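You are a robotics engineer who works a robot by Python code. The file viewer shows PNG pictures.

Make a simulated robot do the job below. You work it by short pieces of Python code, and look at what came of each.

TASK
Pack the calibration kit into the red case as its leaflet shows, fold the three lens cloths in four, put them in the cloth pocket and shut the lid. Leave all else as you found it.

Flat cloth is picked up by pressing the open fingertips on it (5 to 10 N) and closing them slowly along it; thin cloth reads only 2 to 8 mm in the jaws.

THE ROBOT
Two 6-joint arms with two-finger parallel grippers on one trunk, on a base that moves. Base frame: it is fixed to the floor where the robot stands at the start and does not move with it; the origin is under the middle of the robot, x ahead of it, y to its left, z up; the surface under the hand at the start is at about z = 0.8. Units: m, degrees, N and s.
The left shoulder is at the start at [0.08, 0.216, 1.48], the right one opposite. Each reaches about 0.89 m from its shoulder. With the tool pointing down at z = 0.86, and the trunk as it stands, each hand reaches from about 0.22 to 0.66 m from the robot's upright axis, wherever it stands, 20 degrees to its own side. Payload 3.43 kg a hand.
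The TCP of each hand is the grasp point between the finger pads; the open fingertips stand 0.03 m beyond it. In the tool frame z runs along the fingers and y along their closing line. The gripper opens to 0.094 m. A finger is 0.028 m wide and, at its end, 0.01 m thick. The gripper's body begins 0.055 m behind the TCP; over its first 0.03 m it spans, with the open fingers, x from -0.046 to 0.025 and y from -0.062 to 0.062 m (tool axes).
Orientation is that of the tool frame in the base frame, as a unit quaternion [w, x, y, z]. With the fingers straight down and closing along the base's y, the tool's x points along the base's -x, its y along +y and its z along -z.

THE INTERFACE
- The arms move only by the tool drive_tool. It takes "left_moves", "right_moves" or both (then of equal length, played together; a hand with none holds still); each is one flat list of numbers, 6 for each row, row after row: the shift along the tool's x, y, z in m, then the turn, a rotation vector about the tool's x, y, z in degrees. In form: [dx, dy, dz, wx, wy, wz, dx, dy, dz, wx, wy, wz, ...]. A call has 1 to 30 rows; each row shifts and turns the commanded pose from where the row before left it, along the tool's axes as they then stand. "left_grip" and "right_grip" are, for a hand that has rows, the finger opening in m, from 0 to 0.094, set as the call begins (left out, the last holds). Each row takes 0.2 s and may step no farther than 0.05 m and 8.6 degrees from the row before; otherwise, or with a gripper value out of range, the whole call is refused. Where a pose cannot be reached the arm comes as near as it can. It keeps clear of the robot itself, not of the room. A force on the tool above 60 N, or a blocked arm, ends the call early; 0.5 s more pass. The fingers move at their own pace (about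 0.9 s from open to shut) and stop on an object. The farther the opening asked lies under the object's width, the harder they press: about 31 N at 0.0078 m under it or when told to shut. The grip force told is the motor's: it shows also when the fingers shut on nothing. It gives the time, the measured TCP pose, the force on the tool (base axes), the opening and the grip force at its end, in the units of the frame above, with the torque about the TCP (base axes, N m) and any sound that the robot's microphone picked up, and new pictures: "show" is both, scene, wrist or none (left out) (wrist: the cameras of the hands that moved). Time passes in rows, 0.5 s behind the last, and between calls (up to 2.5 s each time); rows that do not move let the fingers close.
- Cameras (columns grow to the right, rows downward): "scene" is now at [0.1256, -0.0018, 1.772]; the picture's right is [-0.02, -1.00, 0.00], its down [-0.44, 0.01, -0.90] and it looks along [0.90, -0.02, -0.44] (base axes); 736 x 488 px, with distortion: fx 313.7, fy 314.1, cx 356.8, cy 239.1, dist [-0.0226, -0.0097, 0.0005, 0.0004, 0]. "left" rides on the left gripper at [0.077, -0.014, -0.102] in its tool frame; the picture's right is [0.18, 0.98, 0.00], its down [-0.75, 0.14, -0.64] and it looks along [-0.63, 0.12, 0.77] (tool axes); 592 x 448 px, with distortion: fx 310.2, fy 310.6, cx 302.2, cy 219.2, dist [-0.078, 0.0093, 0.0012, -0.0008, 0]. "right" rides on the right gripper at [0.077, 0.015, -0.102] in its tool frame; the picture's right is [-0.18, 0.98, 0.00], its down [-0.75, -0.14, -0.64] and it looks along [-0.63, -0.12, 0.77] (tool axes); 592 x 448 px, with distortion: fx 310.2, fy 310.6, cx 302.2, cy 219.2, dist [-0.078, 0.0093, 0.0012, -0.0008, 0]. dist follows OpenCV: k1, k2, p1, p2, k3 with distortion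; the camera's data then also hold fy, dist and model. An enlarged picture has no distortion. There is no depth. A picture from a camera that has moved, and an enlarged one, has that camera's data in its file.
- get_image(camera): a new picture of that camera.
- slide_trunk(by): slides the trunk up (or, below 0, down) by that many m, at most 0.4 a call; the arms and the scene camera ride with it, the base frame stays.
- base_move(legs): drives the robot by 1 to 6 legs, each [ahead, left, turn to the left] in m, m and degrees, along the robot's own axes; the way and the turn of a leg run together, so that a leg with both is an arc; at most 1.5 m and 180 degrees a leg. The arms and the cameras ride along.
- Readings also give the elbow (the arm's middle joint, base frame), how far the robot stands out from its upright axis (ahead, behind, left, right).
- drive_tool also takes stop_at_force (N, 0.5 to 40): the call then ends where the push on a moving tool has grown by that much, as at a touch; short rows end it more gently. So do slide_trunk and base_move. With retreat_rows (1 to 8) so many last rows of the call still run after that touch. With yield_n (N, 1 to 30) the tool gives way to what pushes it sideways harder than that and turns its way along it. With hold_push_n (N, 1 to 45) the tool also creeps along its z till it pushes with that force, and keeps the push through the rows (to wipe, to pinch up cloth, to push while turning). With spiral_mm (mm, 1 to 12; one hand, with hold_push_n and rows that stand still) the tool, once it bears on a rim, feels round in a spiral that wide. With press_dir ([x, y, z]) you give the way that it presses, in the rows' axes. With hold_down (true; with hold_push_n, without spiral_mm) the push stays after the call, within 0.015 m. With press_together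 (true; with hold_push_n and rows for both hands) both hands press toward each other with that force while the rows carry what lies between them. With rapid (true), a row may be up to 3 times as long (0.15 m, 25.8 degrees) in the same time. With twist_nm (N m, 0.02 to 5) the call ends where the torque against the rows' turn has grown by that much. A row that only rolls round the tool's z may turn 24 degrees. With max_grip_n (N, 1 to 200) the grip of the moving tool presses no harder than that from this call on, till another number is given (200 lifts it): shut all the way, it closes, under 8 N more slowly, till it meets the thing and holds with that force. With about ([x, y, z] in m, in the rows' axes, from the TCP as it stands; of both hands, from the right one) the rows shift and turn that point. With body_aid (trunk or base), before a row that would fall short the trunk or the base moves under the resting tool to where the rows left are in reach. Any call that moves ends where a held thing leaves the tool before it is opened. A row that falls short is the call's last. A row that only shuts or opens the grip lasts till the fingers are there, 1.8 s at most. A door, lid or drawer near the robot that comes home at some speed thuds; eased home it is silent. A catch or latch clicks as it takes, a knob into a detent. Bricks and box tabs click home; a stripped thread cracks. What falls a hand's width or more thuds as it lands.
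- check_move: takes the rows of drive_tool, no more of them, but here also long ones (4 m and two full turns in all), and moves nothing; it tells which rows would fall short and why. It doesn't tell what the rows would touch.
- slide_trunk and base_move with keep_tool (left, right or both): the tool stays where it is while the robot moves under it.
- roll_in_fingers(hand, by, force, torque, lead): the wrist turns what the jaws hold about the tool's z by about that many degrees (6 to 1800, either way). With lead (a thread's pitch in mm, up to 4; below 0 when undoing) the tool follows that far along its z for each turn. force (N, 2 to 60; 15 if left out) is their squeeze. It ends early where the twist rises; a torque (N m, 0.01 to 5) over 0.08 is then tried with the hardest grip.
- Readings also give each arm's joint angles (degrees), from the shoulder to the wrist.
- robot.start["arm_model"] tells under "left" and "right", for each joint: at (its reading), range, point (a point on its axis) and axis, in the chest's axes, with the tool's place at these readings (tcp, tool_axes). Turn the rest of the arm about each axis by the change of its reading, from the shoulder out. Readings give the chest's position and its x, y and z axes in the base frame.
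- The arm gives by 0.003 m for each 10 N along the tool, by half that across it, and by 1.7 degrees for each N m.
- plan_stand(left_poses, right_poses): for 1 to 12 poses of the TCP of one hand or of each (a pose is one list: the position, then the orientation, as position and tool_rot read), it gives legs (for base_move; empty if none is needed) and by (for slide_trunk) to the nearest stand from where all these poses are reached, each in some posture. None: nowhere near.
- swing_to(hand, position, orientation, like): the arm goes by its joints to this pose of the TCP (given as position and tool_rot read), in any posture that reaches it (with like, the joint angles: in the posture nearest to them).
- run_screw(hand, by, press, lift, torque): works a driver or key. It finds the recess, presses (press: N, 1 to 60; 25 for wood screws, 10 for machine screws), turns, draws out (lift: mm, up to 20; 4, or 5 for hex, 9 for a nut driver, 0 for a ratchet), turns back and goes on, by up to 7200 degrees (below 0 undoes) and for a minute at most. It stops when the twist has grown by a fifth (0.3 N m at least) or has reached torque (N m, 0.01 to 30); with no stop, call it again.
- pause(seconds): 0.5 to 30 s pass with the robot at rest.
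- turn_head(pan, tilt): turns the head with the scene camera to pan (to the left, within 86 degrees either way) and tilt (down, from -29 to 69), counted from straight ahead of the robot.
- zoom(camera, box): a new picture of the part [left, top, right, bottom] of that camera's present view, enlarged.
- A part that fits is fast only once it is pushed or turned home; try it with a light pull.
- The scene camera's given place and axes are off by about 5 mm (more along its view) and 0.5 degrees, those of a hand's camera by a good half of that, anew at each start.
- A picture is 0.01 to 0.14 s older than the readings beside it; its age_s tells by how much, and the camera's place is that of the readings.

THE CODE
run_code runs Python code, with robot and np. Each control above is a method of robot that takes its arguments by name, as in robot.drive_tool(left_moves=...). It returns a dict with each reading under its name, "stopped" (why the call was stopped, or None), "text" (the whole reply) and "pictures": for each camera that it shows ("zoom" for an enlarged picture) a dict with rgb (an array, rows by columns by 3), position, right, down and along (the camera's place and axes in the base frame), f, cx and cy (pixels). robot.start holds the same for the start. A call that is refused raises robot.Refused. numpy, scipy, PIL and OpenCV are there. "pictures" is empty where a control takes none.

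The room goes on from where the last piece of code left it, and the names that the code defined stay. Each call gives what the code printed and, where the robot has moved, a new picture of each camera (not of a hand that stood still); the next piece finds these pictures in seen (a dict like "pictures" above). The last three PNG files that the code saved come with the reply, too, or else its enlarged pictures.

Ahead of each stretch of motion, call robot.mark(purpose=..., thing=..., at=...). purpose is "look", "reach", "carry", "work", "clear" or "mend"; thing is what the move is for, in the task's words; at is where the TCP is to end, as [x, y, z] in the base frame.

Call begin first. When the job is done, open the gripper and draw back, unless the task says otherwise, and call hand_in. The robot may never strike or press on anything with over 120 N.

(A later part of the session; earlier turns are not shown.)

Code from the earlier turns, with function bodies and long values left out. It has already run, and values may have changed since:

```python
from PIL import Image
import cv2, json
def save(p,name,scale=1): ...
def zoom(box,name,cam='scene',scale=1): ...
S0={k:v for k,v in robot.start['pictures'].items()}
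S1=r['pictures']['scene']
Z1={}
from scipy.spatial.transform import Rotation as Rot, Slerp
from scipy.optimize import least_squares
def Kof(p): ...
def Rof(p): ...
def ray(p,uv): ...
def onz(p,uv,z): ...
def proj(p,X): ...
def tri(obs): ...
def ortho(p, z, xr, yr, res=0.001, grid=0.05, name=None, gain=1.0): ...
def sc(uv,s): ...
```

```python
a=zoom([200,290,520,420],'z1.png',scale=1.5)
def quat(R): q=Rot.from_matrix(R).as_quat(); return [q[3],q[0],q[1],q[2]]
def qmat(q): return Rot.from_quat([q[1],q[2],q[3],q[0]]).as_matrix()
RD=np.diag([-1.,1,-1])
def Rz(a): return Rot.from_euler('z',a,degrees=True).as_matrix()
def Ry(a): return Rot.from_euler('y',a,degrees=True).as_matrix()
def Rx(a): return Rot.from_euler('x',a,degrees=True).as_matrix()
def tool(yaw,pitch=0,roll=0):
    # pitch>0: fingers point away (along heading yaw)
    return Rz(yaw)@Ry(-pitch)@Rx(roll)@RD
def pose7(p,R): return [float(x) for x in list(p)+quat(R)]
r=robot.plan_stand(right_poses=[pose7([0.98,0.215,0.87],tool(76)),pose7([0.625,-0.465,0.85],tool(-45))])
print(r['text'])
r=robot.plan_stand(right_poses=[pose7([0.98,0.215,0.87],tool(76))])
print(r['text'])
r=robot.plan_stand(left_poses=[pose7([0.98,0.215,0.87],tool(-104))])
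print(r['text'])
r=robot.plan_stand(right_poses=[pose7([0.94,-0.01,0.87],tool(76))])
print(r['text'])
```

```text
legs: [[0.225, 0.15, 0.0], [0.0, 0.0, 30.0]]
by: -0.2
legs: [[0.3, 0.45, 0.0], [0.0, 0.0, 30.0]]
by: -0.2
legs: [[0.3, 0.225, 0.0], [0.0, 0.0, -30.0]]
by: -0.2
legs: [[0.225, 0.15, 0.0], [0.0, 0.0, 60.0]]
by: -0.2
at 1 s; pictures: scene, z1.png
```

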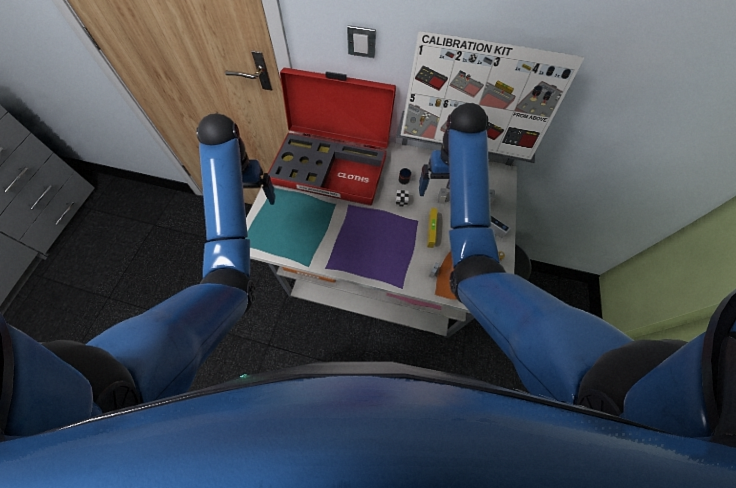

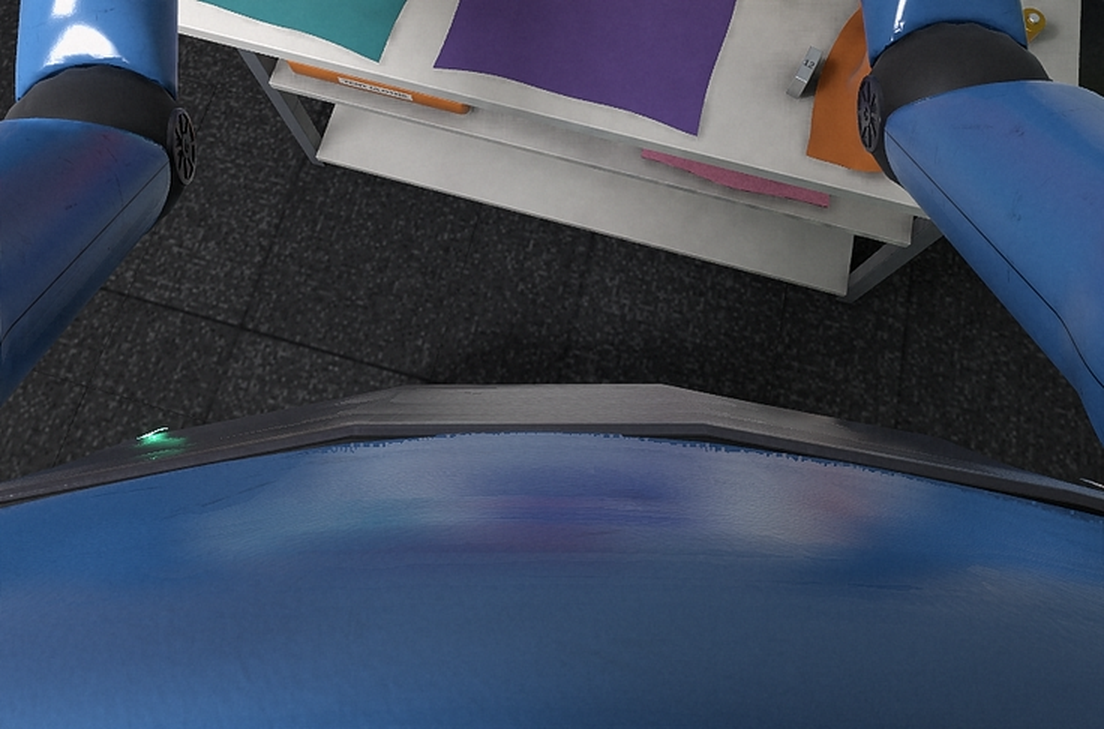

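```python
import time
SIZE={'scene':(736,488),'left':(592,448),'right':(592,448)}
def mosaic(cam,box,z=3.0):
    W,H=SIZE[cam]
    tw,th=W/z,H/z
    l,t,r_,b=box
    nx=max(1,int(np.ceil((r_-l-tw)/(tw*0.85)))+1); ny=max(1,int(np.ceil((b-t-th)/(th*0.85)))+1)
    tiles=[]
    for j in range(ny):
        for i in range(nx):
            x0=l+(r_-l-tw)*(i/(nx-1) if nx>1 else 0.5); y0=t+(b-t-th)*(j/(ny-1) if ny>1 else 0.5)
            x0=min(max(x0,0),W-tw); y0=min(max(y0,0),H-th)
            tiles.append(robot.zoom(camera=cam,box=[float(x0),float(y0),float(x0+tw),float(y0+th)])['pictures']['zoom'])
    f=(313.7 if cam=='scene' else 310.2)*z
    lo=np.min([[(0-q['cx'])/q['f'],(0-q['cy'])/q['f']] for q in tiles],0)
    hi=np.max([[(W-1-q['cx'])/q['f'],(H-1-q['cy'])/q['f']] for q in tiles],0)
    w,h=np.ceil((hi-lo)*f).astype(int)
    cx,cy=-lo*f
    acc=np.zeros((h,w,3),np.float32);ws=np.zeros((h,w),np.float32)
    wy=np.minimum(np.arange(H)+1,H-np.arange(H))[:,None];wx=np.minimum(np.arange(W)+1,W-np.arange(W))[None,:]
    wt=np.minimum(np.minimum(wx,wy),40).astype(np.float32)
    for q in tiles:
        s=f/q['f'];M=np.array([[s,0,cx-s*q['cx']],[0,s,cy-s*q['cy']]])
        a=cv2.warpAffine(q['rgb'].astype(np.float32),M,(int(w),int(h)),flags=cv2.INTER_CUBIC,borderMode=cv2.BORDER_REPLICATE)
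        k=cv2.warpAffine(wt,M,(int(w),int(h)))
        acc+=a*k[...,None];ws+=k
    out={k:tiles[0][k] for k in ('position','right','down','along')}
    out.update(rgb=np.clip(acc/np.maximum(ws,1e-6)[...,None],0,255).astype(np.uint8),f=f,cx=cx,cy=cy,cam=cam)
    return out
t=time.time()
M={}
M['s1']=mosaic('scene',[230,60,540,320],5)
print(time.time()-t,M['s1']['rgb'].shape)
M['r0']=mosaic('right',[0,0,592,290],3)
M['l0']=mosaic('left',[0,0,440,300],3)
print(time.time()-t,M['r0']['rgb'].shape,M['l0']['rgb'].shape)
save(M['s1'],'a.png');save(M['r0'],'b.png');save(M['l0'],'c.png')
```

```text
8.408029556274414 (1322, 1588, 3)
22.480950355529785 (980, 1999, 3) (1012, 1466, 3)
at 1 s; pictures: a.png, b.png, c.png
```

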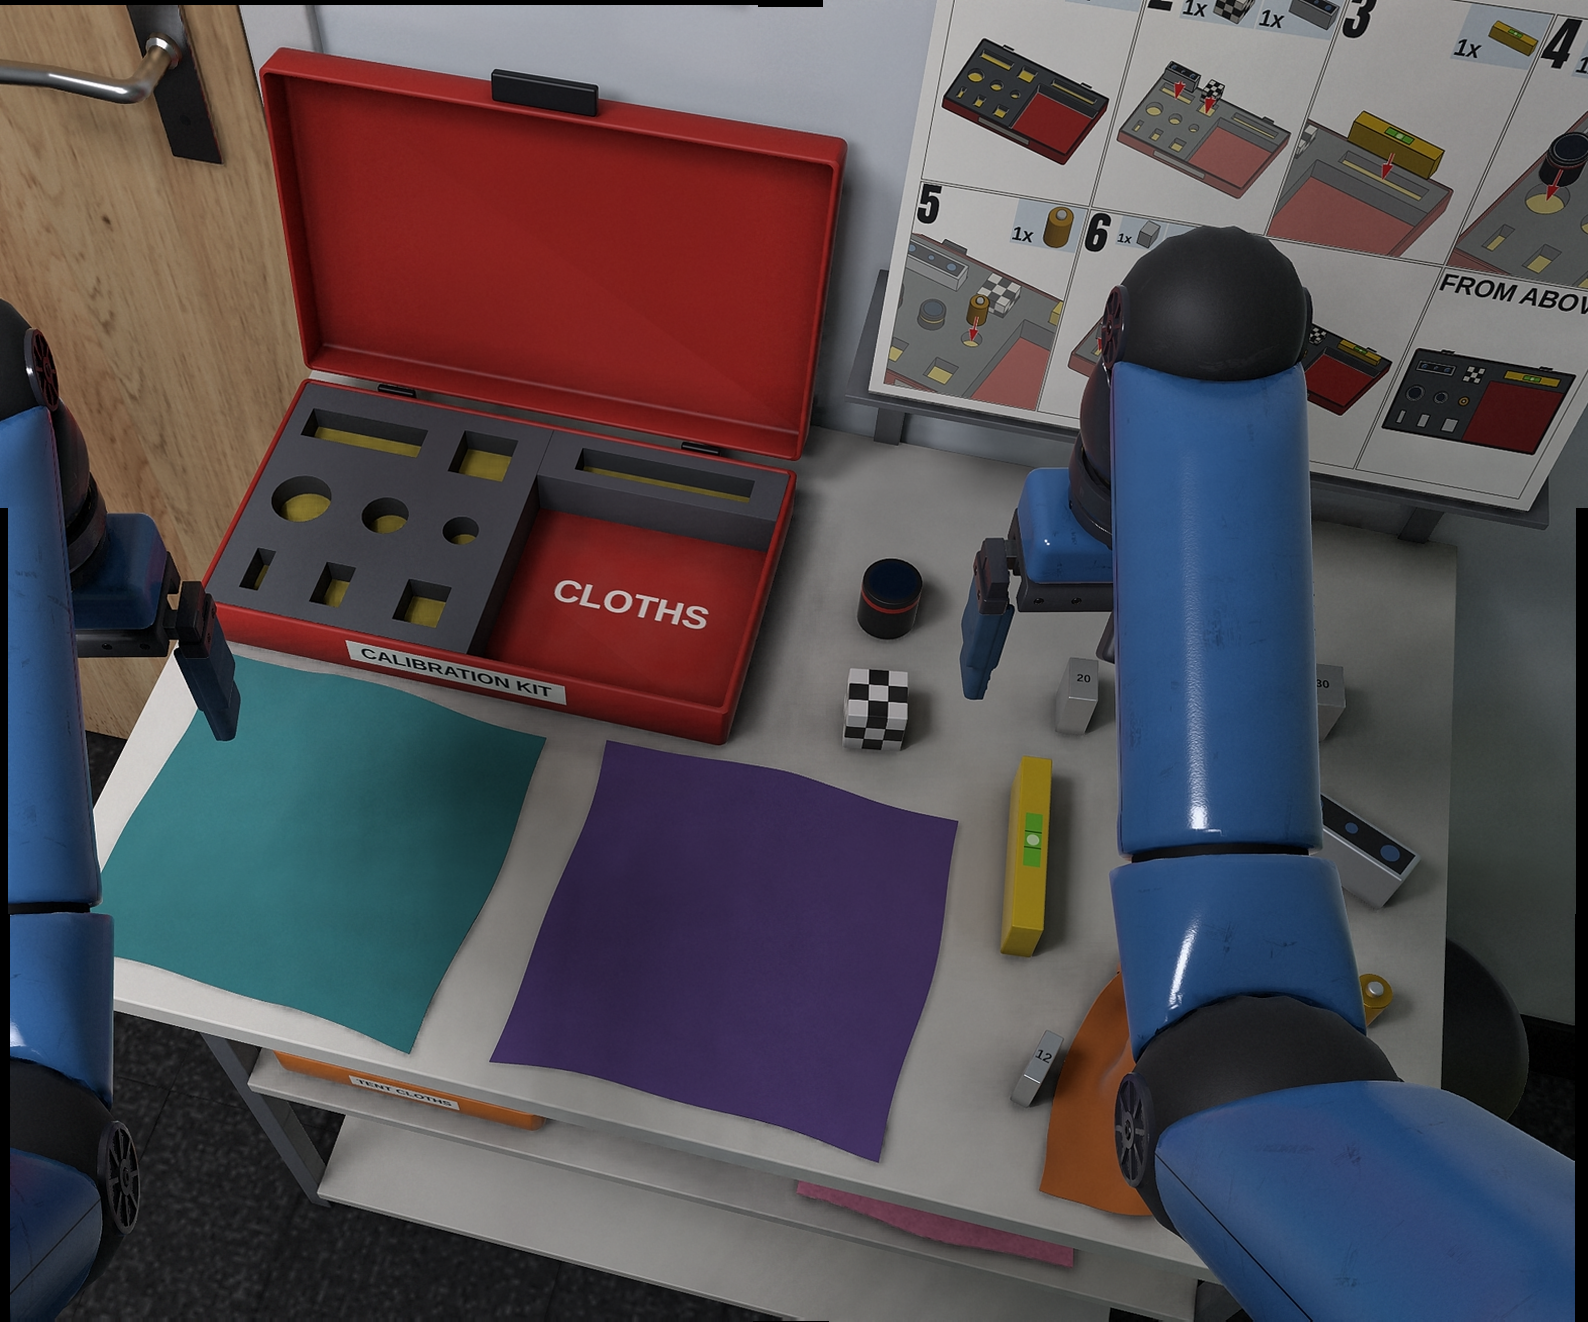

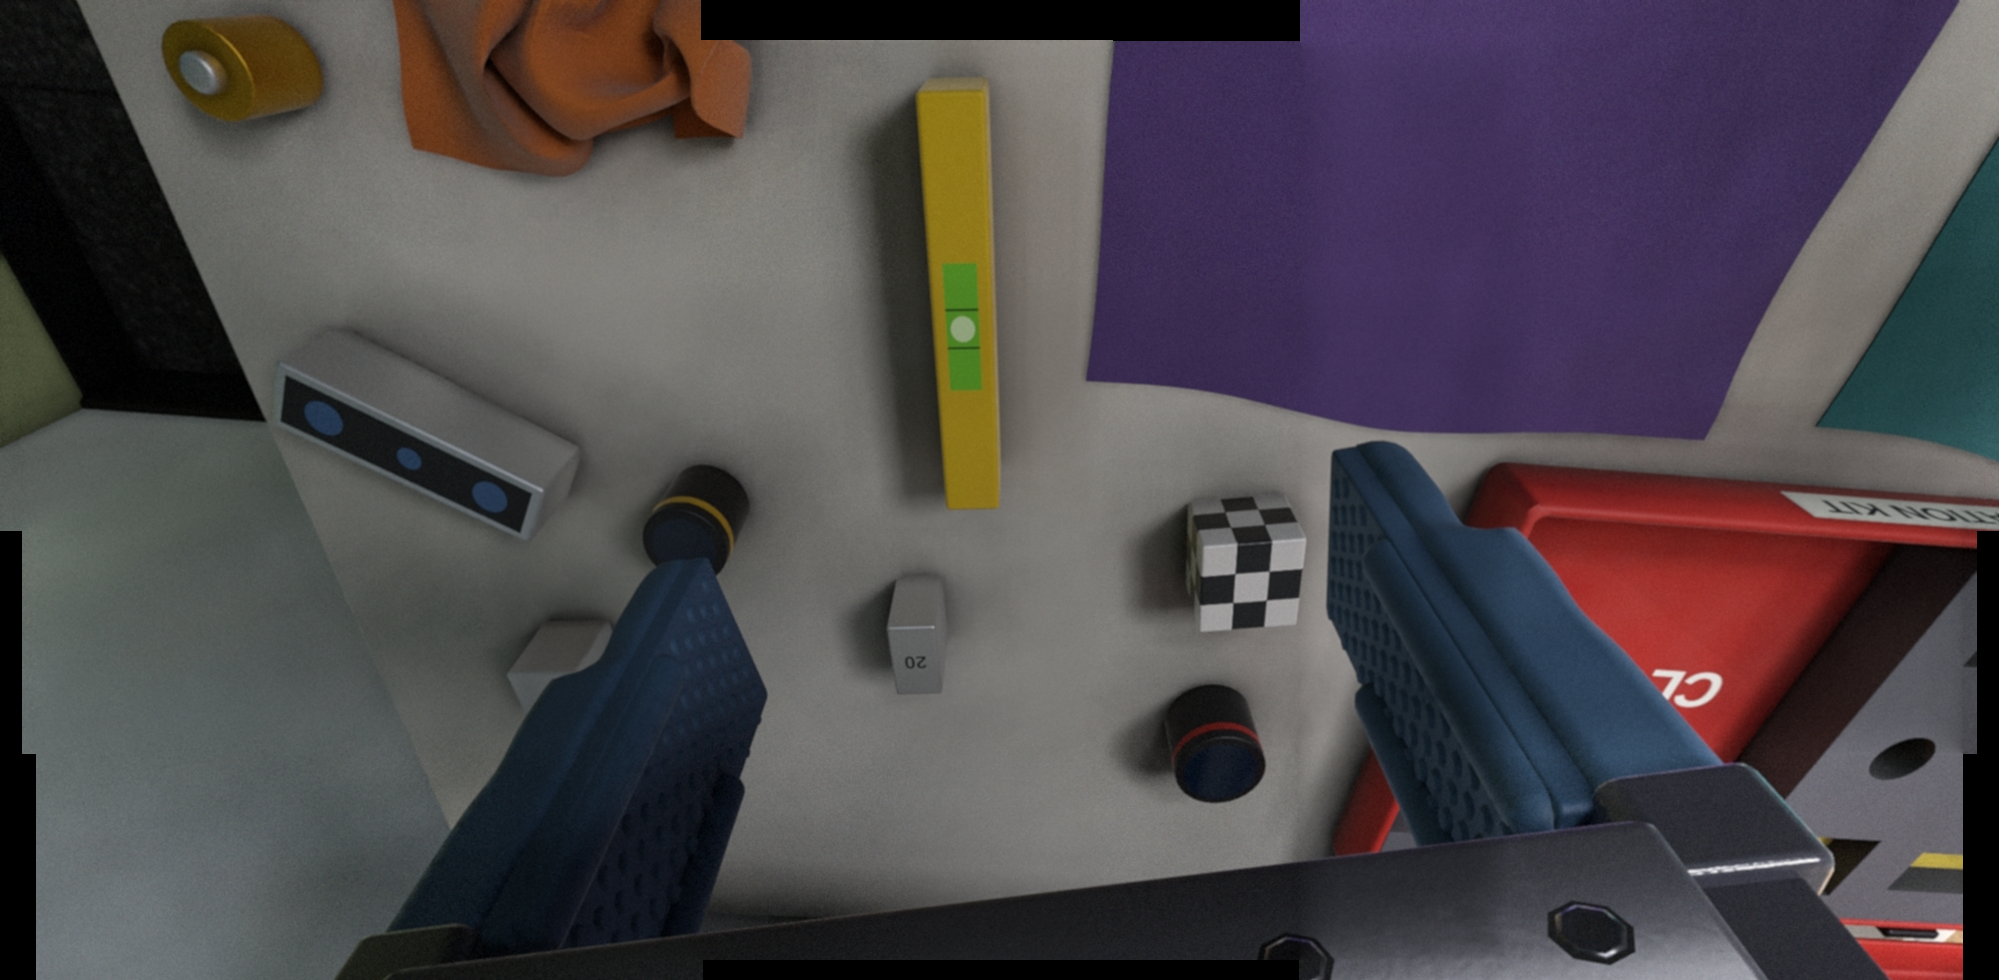

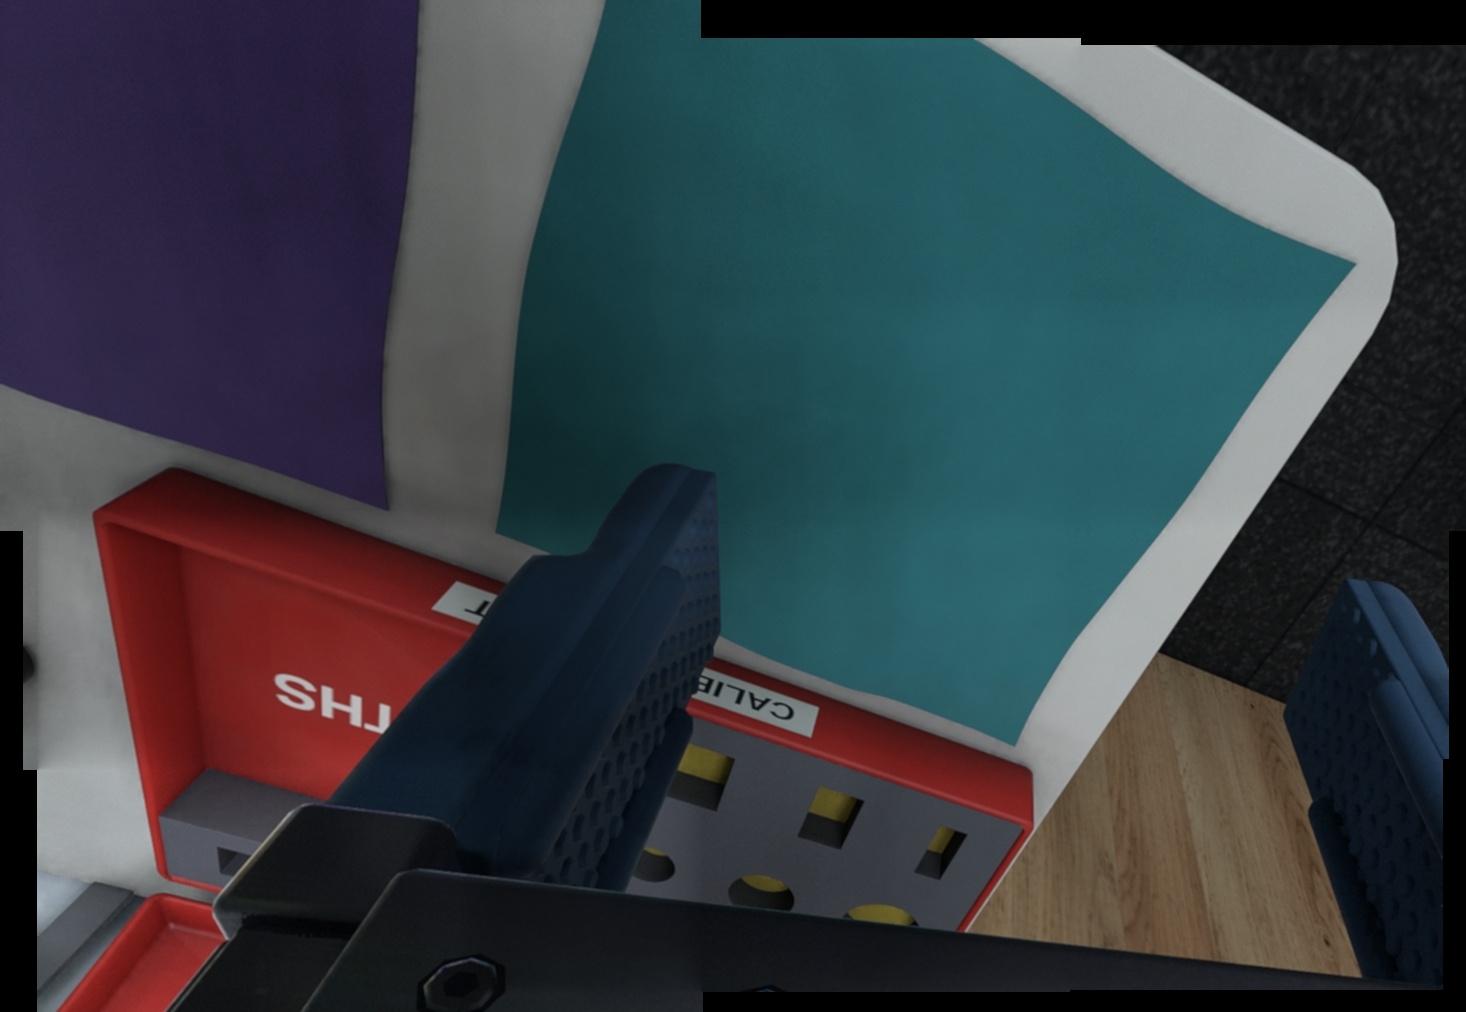

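```python
CAL={c:np.zeros(6) for c in ('scene','left','right')}
def corr(p,cal=None):
    cal=CAL[p['cam']] if cal is None else cal
    R=Rof(p) # rows = camera axes
    Rn=Rot.from_rotvec(cal[3:]).as_matrix().T@R
    q=dict(p); q['position']=np.array(p['position'])+R.T@cal[:3]
    q['right'],q['down'],q['along']=Rn
    return q
OBS={
'pFR':{'s1':(958,821),'r0':(1086,380)},
'pFL':{'s1':(607,740),'r0':(1705,440),'l0':(389,511)},
'tFR':{'s1':(546,737),'r0':(1815,426),'l0':(496,533)},
'bubble':{'s1':(1033,840),'r0':(963,329)},
'cammid':{'s1':(1351,828),'r0':(409,459)},
'camR':{'s1':(1390,852),'r0':(323,418)},
'brass':{'s1':(1376,988),'r0':(199,73)},
'l20':{'s1':(1083,678),'r0':(916,662)},
'cubeT':{'s1':(879,692),'r0':(1252,586)},
'labRB':{'s1':(565,704),'r0':(1781,492),'l0':(456,582)},
'labRT':{'s1':(566,688),'r0':(1816,517),'l0':(432,608)},
'labLT':{'s1':(346,640),'l0':(811,737)},
'labLB':{'s1':(351,659),'l0':(818,707)},
'p20FL':{'s1':(327,562),'l0':(842,848)},'p20FR':{'s1':(354,567),'l0':(798,833)},'p20NR':{'s1':(338,607),'l0':(816,786)},'p20NL':{'s1':(310,601),'l0':(864,800)},
'p12FL':{'s1':(258,548),'l0':(942,878)},'p12FR':{'s1':(276,551),'l0':(916,870)},'p12NR':{'s1':(256,590),'l0':(940,826)},'p12NL':{'s1':(239,587),'l0':(967,834)},
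'p30FL':{'s1':(410,579),'l0':(717,810)},'p30NL':{'s1':(393,619),'l0':(735,758)},
'pbr':{'s1':(461,530),'r0':(1902,758)},
'foamR':{'s1':(772,523),'l0':(161,817)},
}
GROUP={'cloth':['pFR','pFL','tFR'],'foam':[k for k in OBS if k[:3] in('p20','p12','p30','pbr')]+['foamR'],'cam':['cammid','camR'],'lb':['labRB','labLB'],'lt':['labRT','labLT']}
PRI={'scene':np.array([.005,.005,.008]+[np.radians(.5)]*3),'left':np.array([.003]*3+[np.radians(.3)]*3),'right':np.array([.003]*3+[np.radians(.3)]*3)}
def bundle(OBS,GROUP,sig=1.0,extra=None,verbose=True):
    names=list(OBS); cams=['scene','left','right']; gs=list(GROUP)
    P0=[]
    for n in names:
        ob=[(corr(M[v]),uv) for v,uv in OBS[n].items()]
        P0.append(tri(ob)[0] if len(ob)>1 else onz(*ob[0],0.82))
    P0=np.array(P0)
    g0=[np.mean([P0[names.index(n),2] for n in GROUP[g]]) for g in gs]
    x0=np.r_[np.concatenate([CAL[c] for c in cams]),P0.ravel(),g0]
    views={}
    for i,n in enumerate(names):
        for v,uv in OBS[n].items(): views.setdefault(v,[]).append((i,uv))
    def f(x,det=False):
        cal={c:x[6*i:6*i+6] for i,c in enumerate(cams)}
        P=x[18:18+3*len(names)].reshape(-1,3); g=x[18+3*len(names):]
        r=[];D={}
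        for v,l in views.items():
            e=proj(corr(M[v],cal[M[v]['cam']]),P[[i for i,_ in l]])-np.array([uv for _,uv in l])
            r.append(e.ravel()/M[v].get('sig',sig)); D[v]={names[i]:np.round(ee,1).tolist() for (i,_),ee in zip(l,e)}
        for c in cams: r.append(cal[c]/PRI[c])
        for j,gg in enumerate(gs): r.append(np.array([(P[names.index(n),2]-g[j])/0.0004 for n in GROUP[gg]]))
        if extra: r.append(np.array(extra(dict(zip(names,P)),dict(zip(gs,g)),cal)))
        return D if det else np.concatenate(r)
    s=least_squares(f,x0,x_scale=0.001,loss='soft_l1',f_scale=2.0)
    for i,c in enumerate(cams): CAL[c]=s.x[6*i:6*i+6]
    P=dict(zip(names,s.x[18:18+3*len(names)].reshape(-1,3)))
    cov=np.linalg.pinv(s.jac.T@s.jac); sd=np.sqrt(np.diag(cov))
    if verbose:
        for i,c in enumerate(cams): print(c,CAL[c][:3]*1000,np.degrees(CAL[c][3:]),'sd',sd[6*i:6*i+3]*1000,np.degrees(sd[6*i+3:6*i+6]))
        print({g:round(float(v),4) for g,v in zip(gs,s.x[18+3*len(names):])},sd[18+3*len(names):])
        D=f(s.x,True)
        for v in D: print(v,'rms',round(float(np.sqrt(np.mean(np.array(list(D[v].values()))**2))),2),{k:e for k,e in D[v].items() if np.hypot(*e)>2.0})
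    return P
P=bundle(OBS,GROUP)
for k,v in P.items(): print(k,v)
```

```text
scene [-1.8121  0.571   0.0741] [-0.2525 -0.3696  0.1889] sd [4.1081 4.0781 5.4378] [0.2403 0.2298 0.2068]
left [-0.2767 -0.9251  0.3952] [0.0179 0.0955 0.3392] sd [2.6897 2.4745 2.3136] [0.2514 0.2329 0.1989]
right [-0.179   1.1247 -0.3732] [-0.177   0.0683 -0.1782] sd [2.6263 2.425  2.3254] [0.2633 0.2325 0.2102]
{'cloth': 0.8022, 'foam': 0.8427, 'cam': 0.8406, 'lb': 0.8151, 'lt': 0.8363} [0.0041 0.0041 0.0043 0.004  0.0039]
s1 rms 0.75 {'p20FR': [1.1, 1.9], 'p20NR': [2.3, -0.3]}
r0 rms 0.38 {}
l0 rms 0.51 {}
pFR [ 0.6492 -0.2033  0.8022]
pFL [0.7169 0.0373 0.8023]
tFR [0.7194 0.0794 0.8021]
bubble [ 0.6123 -0.2418  0.8394]
cammid [ 0.6196 -0.4489  0.8406]
camR [ 0.6007 -0.4698  0.8407]
brass [ 0.5056 -0.441   0.8388]
l20 [ 0.7387 -0.2901  0.8424]
cubeT [ 0.7265 -0.1497  0.8434]
labRB [0.7387 0.0653 0.8151]
labRT [0.7385 0.0651 0.8363]
labLT [0.7798 0.2198 0.8363]
labLB [0.779  0.2197 0.8151]
p20FL [0.8441 0.2384 0.8427]
p20FR [0.8377 0.2172 0.8428]
p20NR [0.8036 0.2247 0.8429]
p20NL [0.8091 0.2468 0.8427]
p12FL [0.8574 0.29   0.8427]
p12FR [0.8541 0.2763 0.8427]
p12NR [0.8196 0.285  0.8428]
p12NL [0.8227 0.2984 0.8428]
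p30FL [0.8282 0.178  0.8426]
p30NL [0.7929 0.187  0.8427]
pbr [0.8727 0.1433 0.8427]
foamR [ 0.8787 -0.0828  0.8428]
at 1 s; pictures: none, as the robot has not moved
```

```python
TH=-14.8
def W2T(p,th=None):
    return np.array(p,float)@Rz(TH if th is None else th)
def T2W(p,th=None):
    return np.array(p,float)@Rz(TH if th is None else th).T
def orthoT(p,z,ur,wr,res=0.0005,grid=0.02,name=None,gain=1.0,th=None,marks=None):
    us=np.arange(ur[1],ur[0],-res);ws=np.arange(wr[1],wr[0],-res)
    U,Wd=np.meshgrid(us,ws,indexing='ij')
    X=T2W(np.c_[U.ravel(),Wd.ravel(),np.full(U.size,z)],th)
    uv=proj(p,X).astype(np.float32).reshape(len(us),len(ws),2)
    im=cv2.remap(p['rgb'],uv[...,0],uv[...,1],cv2.INTER_CUBIC)
    im=np.clip(im.astype(float)*gain,0,255).astype(np.uint8)
    if grid:
        ov=im.copy()
        gu=np.arange(np.ceil(ur[0]/grid)*grid,ur[1],grid);gw=np.arange(np.ceil(wr[0]/grid)*grid,wr[1],grid)
        for x in gu:
            r=int(round((ur[1]-x)/res)); cv2.line(ov,(0,r),(im.shape[1],r),(255,255,255),1)
        for y in gw:
            c=int(round((wr[1]-y)/res)); cv2.line(ov,(c,0),(c,im.shape[0]),(255,255,255),1)
        im=cv2.addWeighted(im,0.8,ov,0.2,0)
        for x in gu:
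            r=int(round((ur[1]-x)/res)); cv2.putText(im,'%.2f'%x,(2,r-2),0,0.4,(255,255,0),1)
        for y in gw:
            c=int(round((wr[1]-y)/res)); cv2.putText(im,'%.2f'%y,(c+2,12),0,0.4,(255,255,0),1)
    if marks is not None:
        for m in marks:
            cv2.drawMarker(im,(int(round((wr[1]-m[1])/res)),int(round((ur[1]-m[0])/res))),(0,255,0),cv2.MARKER_CROSS,12,1)
    if name: Image.fromarray(im).save(name)
    return im
s1=corr(M['s1'])
orthoT(s1,0.8427,(0.66,0.97),(0.10,0.56),res=0.0004,name='a.png',gain=1.4)
orthoT(s1,0.801,(0.35,1.08),(-0.42,0.6),res=0.0008,grid=0.05,name='b.png',gain=1.3)
AM=robot.start['arm_model']
IDX=[0,1,3,4,5,6]
def fk(side,q,pts=False):
    m=AM[side]; T=np.eye(4); out=[]
    for j in range(7):
        a=np.array(m['axis'][j],float); p=np.array(m['point'][j])
        out.append(T[:3,:3]@p+T[:3,3])
        if j==2: continue
        R=Rot.from_rotvec(a/np.linalg.norm(a)*np.radians(q[j]-m['at'][j])).as_matrix()
        A=np.eye(4);A[:3,:3]=R;A[:3,3]=p-R@p
        T=T@A
    pos=T[:3,:3]@np.array(m['tcp'])+T[:3,3]; R=T[:3,:3]@np.array(m['tool_axes']).T
    return (pos,R,np.array(out)) if pts else (pos,R)
L1=np.linalg.norm(np.array(AM['left']['point'][3])-AM['left']['point'][1]);L2=np.linalg.norm(np.array(AM['left']['point'][5])-AM['left']['point'][3])
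print(L1,L2)
for q in ([0,0,0,0,0,0,0],[0,90,0,0,0,0,0],[0,0,0,90,0,0,0]):
    p_,R_,o=fk('left',q,True);print(q,p_,o[[1,3,4,5]].tolist(),R_[:,2])
```

```text
0.3642542244092716 0.319660132015239
[0, 0, 0, 0, 0, 0, 0] [ 0.0799  0.2156 -0.8847] [[0.0795994676064953, 0.21559141834985607, 0.00019999984028195138], [0.11672143032746896, 0.21561158086098497, -0.3621576956447398], [0.07964934503373855, 0.21557326599393623, -0.46374725723423255], [0.0797891699165047, 0.215572676774659, -0.679677154304219]] [ 0.0002 -0.     -1.    ]
[0, 90, 0, 0, 0, 0, 0] [0.9645 0.2156 0.0005] [[0.0795994676064953, 0.21559141834985607, 0.00019999984028195138], [0.4419571614151901, 0.21562985200602483, 0.03732196450405319], [0.5435467248855996, 0.21560324988788224, 0.00024987410954036005], [0.7594766215439706, 0.21561659955832949, 0.000389698612283107]] [1.     0.     0.0002]
[0, 0, 0, 90, 0, 0, 0] [ 0.6392  0.2156 -0.399 ] [[0.0795994676064953, 0.21559141834985607, 0.00019999984028195138], [0.11672143032746896, 0.21561158086098497, -0.3621576956447398], [0.21831099379787852, 0.21558497874284238, -0.39922978603925263], [0.43424089045624953, 0.21559832841328955, -0.39908996153651]] [1.     0.     0.0002]
at 1 s; pictures: a.png, b.png
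```

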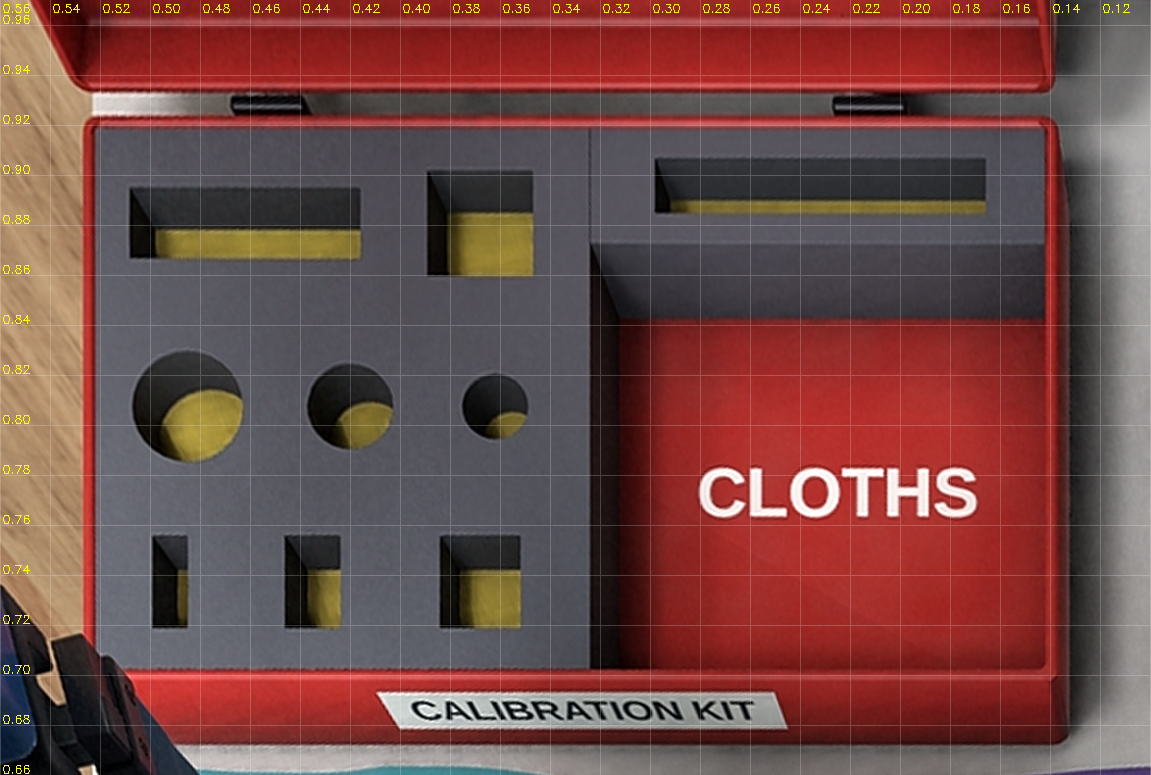

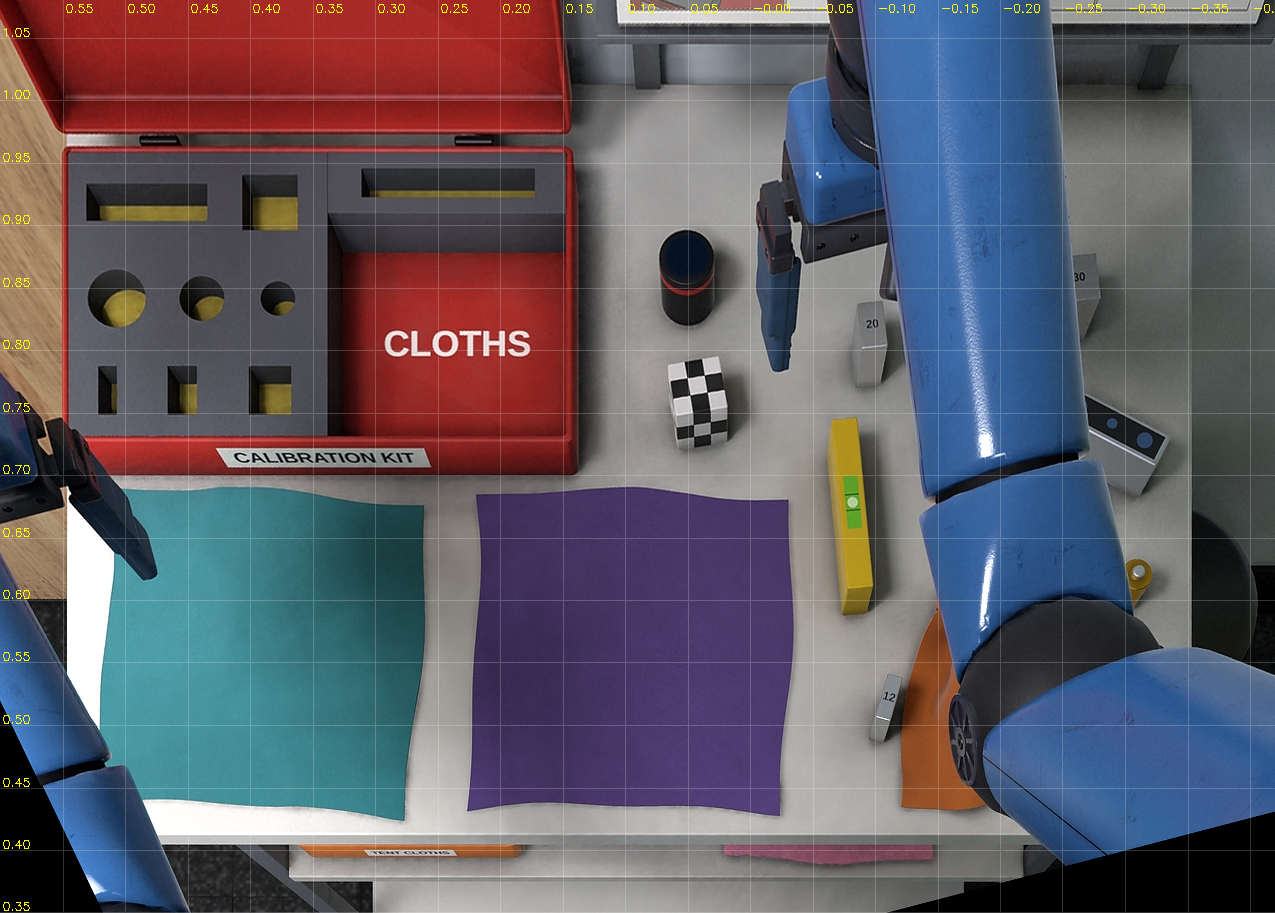

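```python
def onplaneT(p,uv,axis,val):
    v=W2T(ray(p,uv)[0]);o=W2T(p['position']); return o+v*(val-o[axis])/v[axis]
def zT(p,uv,z): return W2T(onz(p,uv,z))
print('lid rim top-left',onplaneT(s1,(262,72),1,0.526),'back top-left',onplaneT(s1,(277,48),1,0.526),'bottom-left',onplaneT(s1,(305,366),1,0.526))
print('lid rim top-right',onplaneT(s1,(843,168),1,0.138),onplaneT(s1,(847,142),1,0.138),onplaneT(s1,(800,458),1,0.138))
print('leg',zT(s1,(325,1208),0))
print('leg R',zT(S1,(447,336),0))
r0=corr(M['r0'])
print('cube top',zT(r0,[(1201,545),(1305,539),(1297,625),(1201,631)],0.8425))
print('level top',zT(r0,[(919,93),(989,89),(999,507),(948,509)],0.8394))
print('cam top',zT(r0,[(281,363),(541,488),(528,541),(274,422)],0.8406))
print('20 top',zT(r0,[(889,628),(936,627),(942,693),(897,693)],0.8424))
print('red',zT(r0,(1218,770),0.842),zT(s1,(893,580),0.842))
print('yellow',zT(r0,(686,545),0.842))
print('12',zT(s1,[(1046,1031),(1063,1035),(1040,1077),(1023,1073)],0.8424))
print('brass',W2T(P['brass']))
def wrap(a): return (a+180)%360-180
LO=np.array([-107,-66,0,2,-164,-115,-172.]);HI=np.array([107,124,0,147,164,115,172.])
a1=np.arctan2(0.03712,0.36236); a2=np.arctan2(0.03707,0.31752)
def ik(side,pos,R):
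    # pos,R in the chest frame; returns 7 joint angles (deg) and stretch
    sg=1 if side=='left' else -1
    w=pos-0.2050*R[:,2]-np.array([0.0796,0.2156*sg,0.0002])
    az=np.arctan2(w[1],w[0]); rho=np.hypot(w[0],w[1]); d=np.hypot(rho,w[2])
    c=(d*d-L1*L1-L2*L2)/(2*L1*L2); bend=np.arccos(np.clip(c,-1,1))
    el=bend+a1+a2
    q2=np.arctan2(rho,-w[2])-np.arctan2(L2*np.sin(bend),L1+L2*np.cos(bend))-a1
    Rf=Rot.from_euler('ZY',[az,-(q2+el)]).as_matrix()
    Rw=Rf.T@R@RD.T
    # Rw = Rz(q5) Ry(-q6) Rz(q7), q6<0 branch
    b=np.arccos(np.clip(Rw[2,2],-1,1)); q5=np.arctan2(Rw[1,2],Rw[0,2]); q7=np.arctan2(Rw[2,1],-Rw[2,0])
    return np.degrees([az*sg,q2,0,el,q5*sg,-b,q7*sg]),d
for side in('left','right'):
    for q in ([10,30,0,80,20,-100,30],[-30,50,0,40,-25,-90,-100]):
        p_,R_=fk(side,q);print(side,q,ik(side,p_,R_))
```

```text
lid rim top-left [0.9699 0.526  1.0631] back top-left [0.997  0.526  1.0624] bottom-left [0.9286 0.526  0.8495]
lid rim top-right [0.9941 0.138  1.0449] [0.9993 0.138  1.0599] [0.9367 0.138  0.8428]
leg [0.5103 0.527  0.    ]
leg R [ 0.5344 -0.3587  0.    ]
cube top [[0.7247 0.0171 0.8425]
 [0.7191 0.0564 0.8425]
 [0.7576 0.0638 0.8425]
 [0.7635 0.0252 0.8425]]
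level top [[ 0.59   -0.0925  0.8394]
 [ 0.5875 -0.0725  0.8394]
 [ 0.7165 -0.0613  0.8394]
 [ 0.7188 -0.0805  0.8394]]
cam top [[ 0.6823 -0.3074  0.8406]
 [ 0.7215 -0.2309  0.8406]
 [ 0.7441 -0.2414  0.8406]
 [ 0.7035 -0.3186  0.8406]]
20 top [[ 0.7721 -0.103   0.8424]
 [ 0.7701 -0.0837  0.8424]
 [ 0.8038 -0.0804  0.8424]
 [ 0.8053 -0.0999  0.8424]]
red [0.8392 0.0489 0.842 ] [0.8405 0.0497 0.842 ]
yellow [ 0.7404 -0.1805  0.842 ]
12 [[ 0.52   -0.1041  0.8424]
 [ 0.5199 -0.1144  0.8424]
 [ 0.4893 -0.1048  0.8424]
 [ 0.4893 -0.0946  0.8424]]
brass [ 0.6014 -0.2973  0.8388]
left [10, 30, 0, 80, 20, -100, 30] (array([  10.0088,   30.009 ,    0.    ,   80.0079,   20.0057, -100.0051,   30.0019]), np.float64(0.5691937571596952))
left [-30, 50, 0, 40, -25, -90, -100] (array([-30.0057,  50.0117,   0.    ,  39.9922, -25.0072, -89.9985, -99.9896]), np.float64(0.6644216736254862))
right [10, 30, 0, 80, 20, -100, 30] (array([ 10.0072,  30.0078,   0.    ,  80.0067,  20.0076, -99.9999,  29.9922]), np.float64(0.5691976135567213))
right [-30, 50, 0, 40, -25, -90, -100] (array([-30.0035,  50.0042,   0.    ,  40.0029, -25.0063, -89.9913, -99.9992]), np.float64(0.6644065623087297))
at 1 s; pictures: none, as the robot has not moved
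```

```python
ST={}
def upd(r):
    for k,v in r.items():
        if k not in('pictures','text'): ST[k]=v
    return r
upd(robot.start)
print({k:v for k,v in ST.items() if k!='arm_model'})
def cur(side): return np.array(ST[side+'_position'],float),qmat(ST[side+'_tool_rot'])
def chest(): return np.array(ST['chest position'],float),np.array(ST['chest axes'],float).T
def ikW(side,p,R,ch=None):
    c,C=chest() if ch is None else ch
    return ik(side,C.T@(np.array(p)-c),C.T@R)
def margin(side,p,R,ch=None):
    q,d=ikW(side,p,R,ch)
    m=np.minimum(q-LO,HI-q); m[2]=99
    return m.min(),d,q
def dense(p0,R0,wps,blend=0.03):
    # dense pose path through waypoints, corners rounded
    Ps=[np.array(p0,float)]+[np.array(w[0],float) for w in wps]; Rs=[R0]+[w[1] for w in wps]
    pp=[Ps[0]];qq=[Rot.from_matrix(R0).as_quat()]
    for i in range(len(wps)):
        ang=np.degrees(Rot.from_matrix(Rs[i].T@Rs[i+1]).magnitude())
        n=max(1,int(np.ceil(max(np.linalg.norm(Ps[i+1]-Ps[i]),ang*0.005)/0.001)))
        t=np.arange(1,n+1)/n
        pp+=list(Ps[i]+(Ps[i+1]-Ps[i])*t[:,None])
        qq+=list(Slerp([0,1],Rot.from_matrix([Rs[i],Rs[i+1]]))(t).as_quat())
    pp=np.array(pp);qq=np.array(qq)
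    for i in range(1,len(qq)):
        if qq[i]@qq[i-1]<0: qq[i]*=-1
    k=int(blend/0.001)
    if k>0 and len(wps)>1:
        A=np.c_[pp,qq];C=np.vstack([np.zeros(7),np.cumsum(A,0)]);B=A.copy();N=len(A)
        for i in range(N):
            h=min(k,i,N-1-i); B[i]=(C[i+h+1]-C[i-h])/(2*h+1)
        pp=B[:,:3];qq=B[:,3:]/np.linalg.norm(B[:,3:],axis=1,keepdims=True)
    return pp,Rot.from_quat(qq)
def plen(pp,RR,v,w):
    ds=np.maximum(np.linalg.norm(np.diff(pp,axis=0),axis=1)/v,np.degrees((RR[:-1].inv()*RR[1:]).magnitude())/w)+1e-9
    return np.r_[0,np.cumsum(ds)]
def nrows(S): 
    return max(1,int(np.ceil(S+ (1.0 if S>2 else 0.0))))
def sample(pp,RR,v,w,n=None):
    s=plen(pp,RR,v,w); S=s[-1]
    if n is None: n=nrows(S)
    wt=np.ones(n)
    if n>=3: wt[0]=0.55;wt[-1]=0.45
    t=np.cumsum(wt)/wt.sum()*S; t[-1]=S
    t=np.clip(t,0,S)
    ps=np.c_[[np.interp(t,s,pp[:,i]) for i in range(3)]].T
    Rs=Slerp(s,RR)(t).as_matrix()
    return list(zip(ps,Rs))
def torows(p,R,poses):
    rows=[]
    for pn,Rn in poses:
        rows+=list(R.T@(pn-p))+list(np.degrees(Rot.from_matrix(R.T@Rn).as_rotvec()))
        p,R=pn,Rn
    return [float(x) for x in rows]
def brief(r,sides=('left','right')):
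    print('t',r.get('clock'),'stopped:',r['stopped'])
    for s in sides:
        p,R=cur(s); RT=Rz(-TH)@R
        yaw=np.degrees(np.arctan2(-RT[0,1],RT[1,1])); pit=np.degrees(np.arcsin(np.clip(-R[2,0],-1,1)))
        print(s,'T',W2T(p),'yaw %.1f pitch %.1f roll %.1f'%(yaw,pit,np.degrees(np.arcsin(R[2,1]))),'F',ST[s+'_ft_force'],'Tq',ST[s+'_ft_torque'],'w',ST[s+'_gripper_width'],'gf',ST[s+'_gripper_force'],'q',ST[s+'_joint angles'])
    print('base',ST['robot x, y, heading'],'chest',ST['chest position'],'out',ST['stands out'])
    known=('clock','left_','right_','trunk travel','robot x','stands out','chest','head pan')
    for l in r['text'].split('\n'):
        if l.strip() and not l.startswith(known): print('  >',l)
def plan(paths,v=0.04,w=7.5,blend=0.03,n=None,hold=0,start=None):
    D={s:dense(*(cur(s) if start is None else start[s]),wp,blend) for s,wp in paths.items()}
    if n is None: n=max(nrows(plen(*D[s],v,w)[-1]) for s in D)
    out={s:sample(*D[s],v,w,n) for s in D}
    for s in out: out[s]+= [out[s][-1]]*hold
    return out
def report(pl,ch=None):
    ok=True
    for s,ps in pl.items():
        ms=[margin(s,p,R,ch) for p,R in ps]
        i=int(np.argmin([m[0] for m in ms])); dm=max(m[1] for m in ms)
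        print(s,len(ps),'rows; min margin %.1f at %d'%(ms[i][0],i),np.round(ms[i][2],0),'max stretch %.3f'%dm,'end',np.round(ms[-1][2],0))
        ok&= ms[i][0]>-0.5 and dm<0.682
    return ok
def run(pl,grips={},force=False,quiet=False,**kw):
    if not report(pl) and not force: raise Exception('plan out of range')
    rows={s:torows(*cur(s),ps) for s,ps in pl.items()}
    N=len(next(iter(pl.values()))); k=int(np.ceil(N/30)); step=int(np.ceil(N/k))
    for i in range(0,N,step):
        a={s+'_moves':rows[s][6*i:6*(i+step)] for s in rows}
        if i==0: a.update({s+'_grip':float(g) for s,g in grips.items()})
        r=upd(robot.drive_tool(**a,**kw))
        if r['stopped']: break
    if not quiet: brief(r,list(pl))
    return r
def chk(pl):
    print(robot.check_move(**{s+'_moves':torows(*cur(s),ps[:30]) for s,ps in pl.items()})['text'])
Rl=Rz(40)@Ry(-16)@Rz(-130)@RD
pl=plan({'left':[([0.33,0.43,1.07],Rl)]})
report(pl);chk(pl)
```

```text
{'stopped': None, 'clock': 0.0, 'left_position': [0.5747, 0.2773, 1.0635], 'left_tool_rot': [-0.001, 0.0, 1.0, 0.0], 'left_ft_force': [0.0, 0.0, 0.0], 'left_ft_torque': [0.0, 0.0, 0.0], 'left_gripper_width': 0.0939, 'left_gripper_force': 0.0, 'left_joint angles': [7.1, 26.3, 0.0, 88.1, 0.0, -114.5, -7.1], 'left_elbow': [0.272, 0.24, 1.171], 'right_position': [0.5987, -0.2216, 1.0638], 'right_tool_rot': [0.0, -0.001, 1.0, 0.001], 'right_ft_force': [0.0, 0.0, 0.0], 'right_ft_torque': [0.0, 0.0, 0.0], 'right_gripper_width': 0.0939, 'right_gripper_force': 0.1, 'right_joint angles': [0.7, 29.5, 0.0, 82.9, 0.1, -112.4, -0.8], 'right_elbow': [0.291, -0.218, 1.182], 'trunk travel left (down, up)': [-0.811, 0.029], 'robot x, y, heading': [-0.0002, 0.0022, -0.1], 'stands out': [0.64, 0.33, 0.34, 0.3], 'chest position': [0.0004, 0.0, 1.4794], 'chest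 axes': [[1.0, 0.0, -0.0003], [0.0, 1.0, 0.0], [0.0003, 0.0, 1.0]], 'head pan, tilt': [-1.1, 26.0]}
left 14 rows; min margin -2.8 at 4 [  13.   14.    0.  108.   -6. -118.  -47.] max stretch 0.532 end [  41.   -7.    0.  132.    0. -109. -131.]
left hand would fall short: row 2, 3, 4, 5, 7 (row 2: joint 5 at its end (1 is at the shoulder); short by 0.019 m and 6.0 degrees; another posture of the arm reaches the last pose; with body_aid the robot looks for a place from which the rows are in reach)
at 1 s; pictures: scene
```

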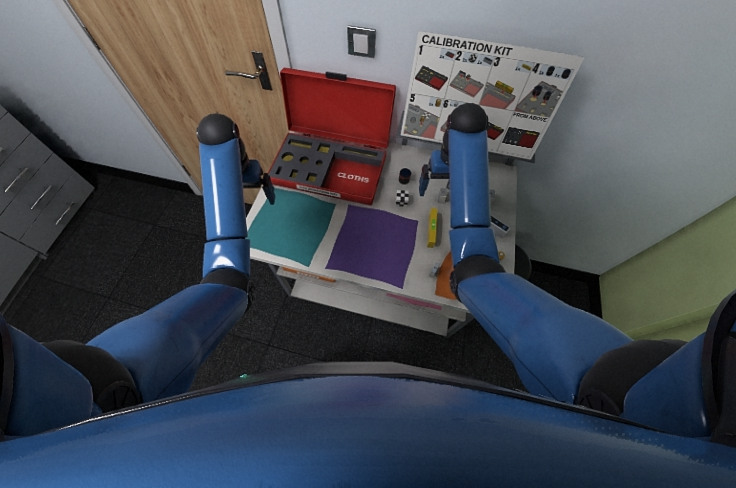

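```python
def fkW(side,q,ch=None):
    c,C=chest() if ch is None else ch
    p,R=fk(side,q); u,s,vt=np.linalg.svd(C@R); return c+C@p,u@vt
def jwps(side,q1,q0=None,n=8,ch=None):
    if q0 is None: q0=ikW(side,*cur(side),ch)[0]
    return [fkW(side,q0+(np.array(q1,float)-q0)*t,ch) for t in np.arange(1,n+1)/n]
upd(robot.get_image(camera='scene')) if False else None
wp=jwps('left',[45,4,0,114,0,-107,-135])
print(wp[-1][0])
pl=plan({'left':wp})
report(pl);chk(pl)
robot.mark(purpose='clear',thing='left hand out of the way of the red case',at=[float(x) for x in wp[-1][0]])
r=run(pl)
print(cur('left')[0]-wp[-1][0])
```

```text
[0.3622 0.4978 1.0358]
left 14 rows; min margin 0.8 at 0 [   9.   25.    0.   89.   -0. -114.  -13.] max stretch 0.537 end [  45.    4.    0.  114.    0. -107. -135.]
every row is in reach
left 14 rows; min margin 0.8 at 0 [   9.   25.    0.   89.   -0. -114.  -13.] max stretch 0.537 end [  45.    4.    0.  114.    0. -107. -135.]
t 4.7 stopped: None
left T [0.2225 0.5733 1.0354] yaw -75.8 pitch -7.8 roll 7.9 F [0.9, 0.1, -0.4] Tq [0.04, 0.22, -0.03] w 0.0939 gf 0.1 q [45.1, 3.7, 0.0, 114.3, 0.1, -106.8, -135.1]
base [-0.0002, 0.0022, -0.1] chest [0.0005, 0.0001, 1.4794] out [0.64, 0.33, 0.58, 0.3]
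  > left joints allow a turn about the tool's z of: [30.0, -300.0]
[-0.0006 -0.0004 -0.0004]
at 5 s; pictures: scene, left
```

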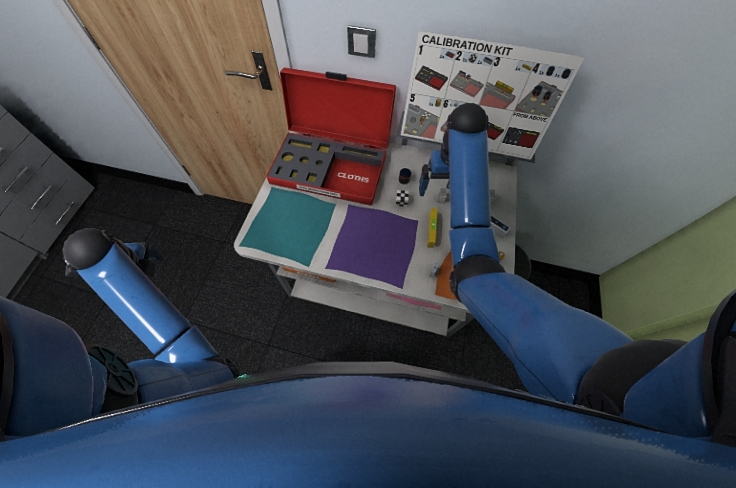

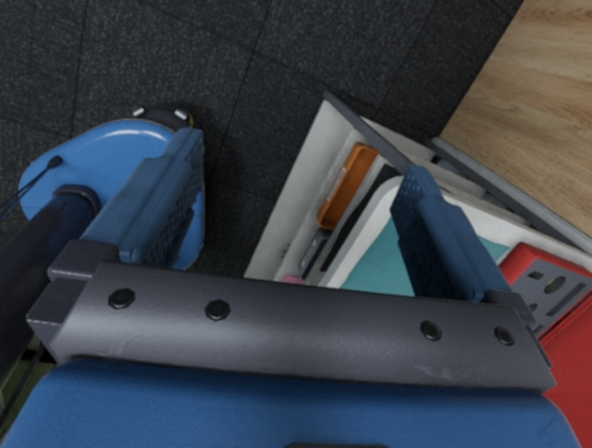

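```python
M['l1']=mosaic('left',[0,70,592,340],2.5)
save(M['l1'],'a.png')
l1=corr(M['l1'])
ims=[ortho(l1,z,(-0.4,0.7),(-0.4,0.5),res=0.0015,grid=0.1,gain=1.5) for z in (0.05,0.2)]
Image.fromarray(np.hstack(ims)).save('b.png')
```

```text
at 5 s; pictures: a.png, b.png
```

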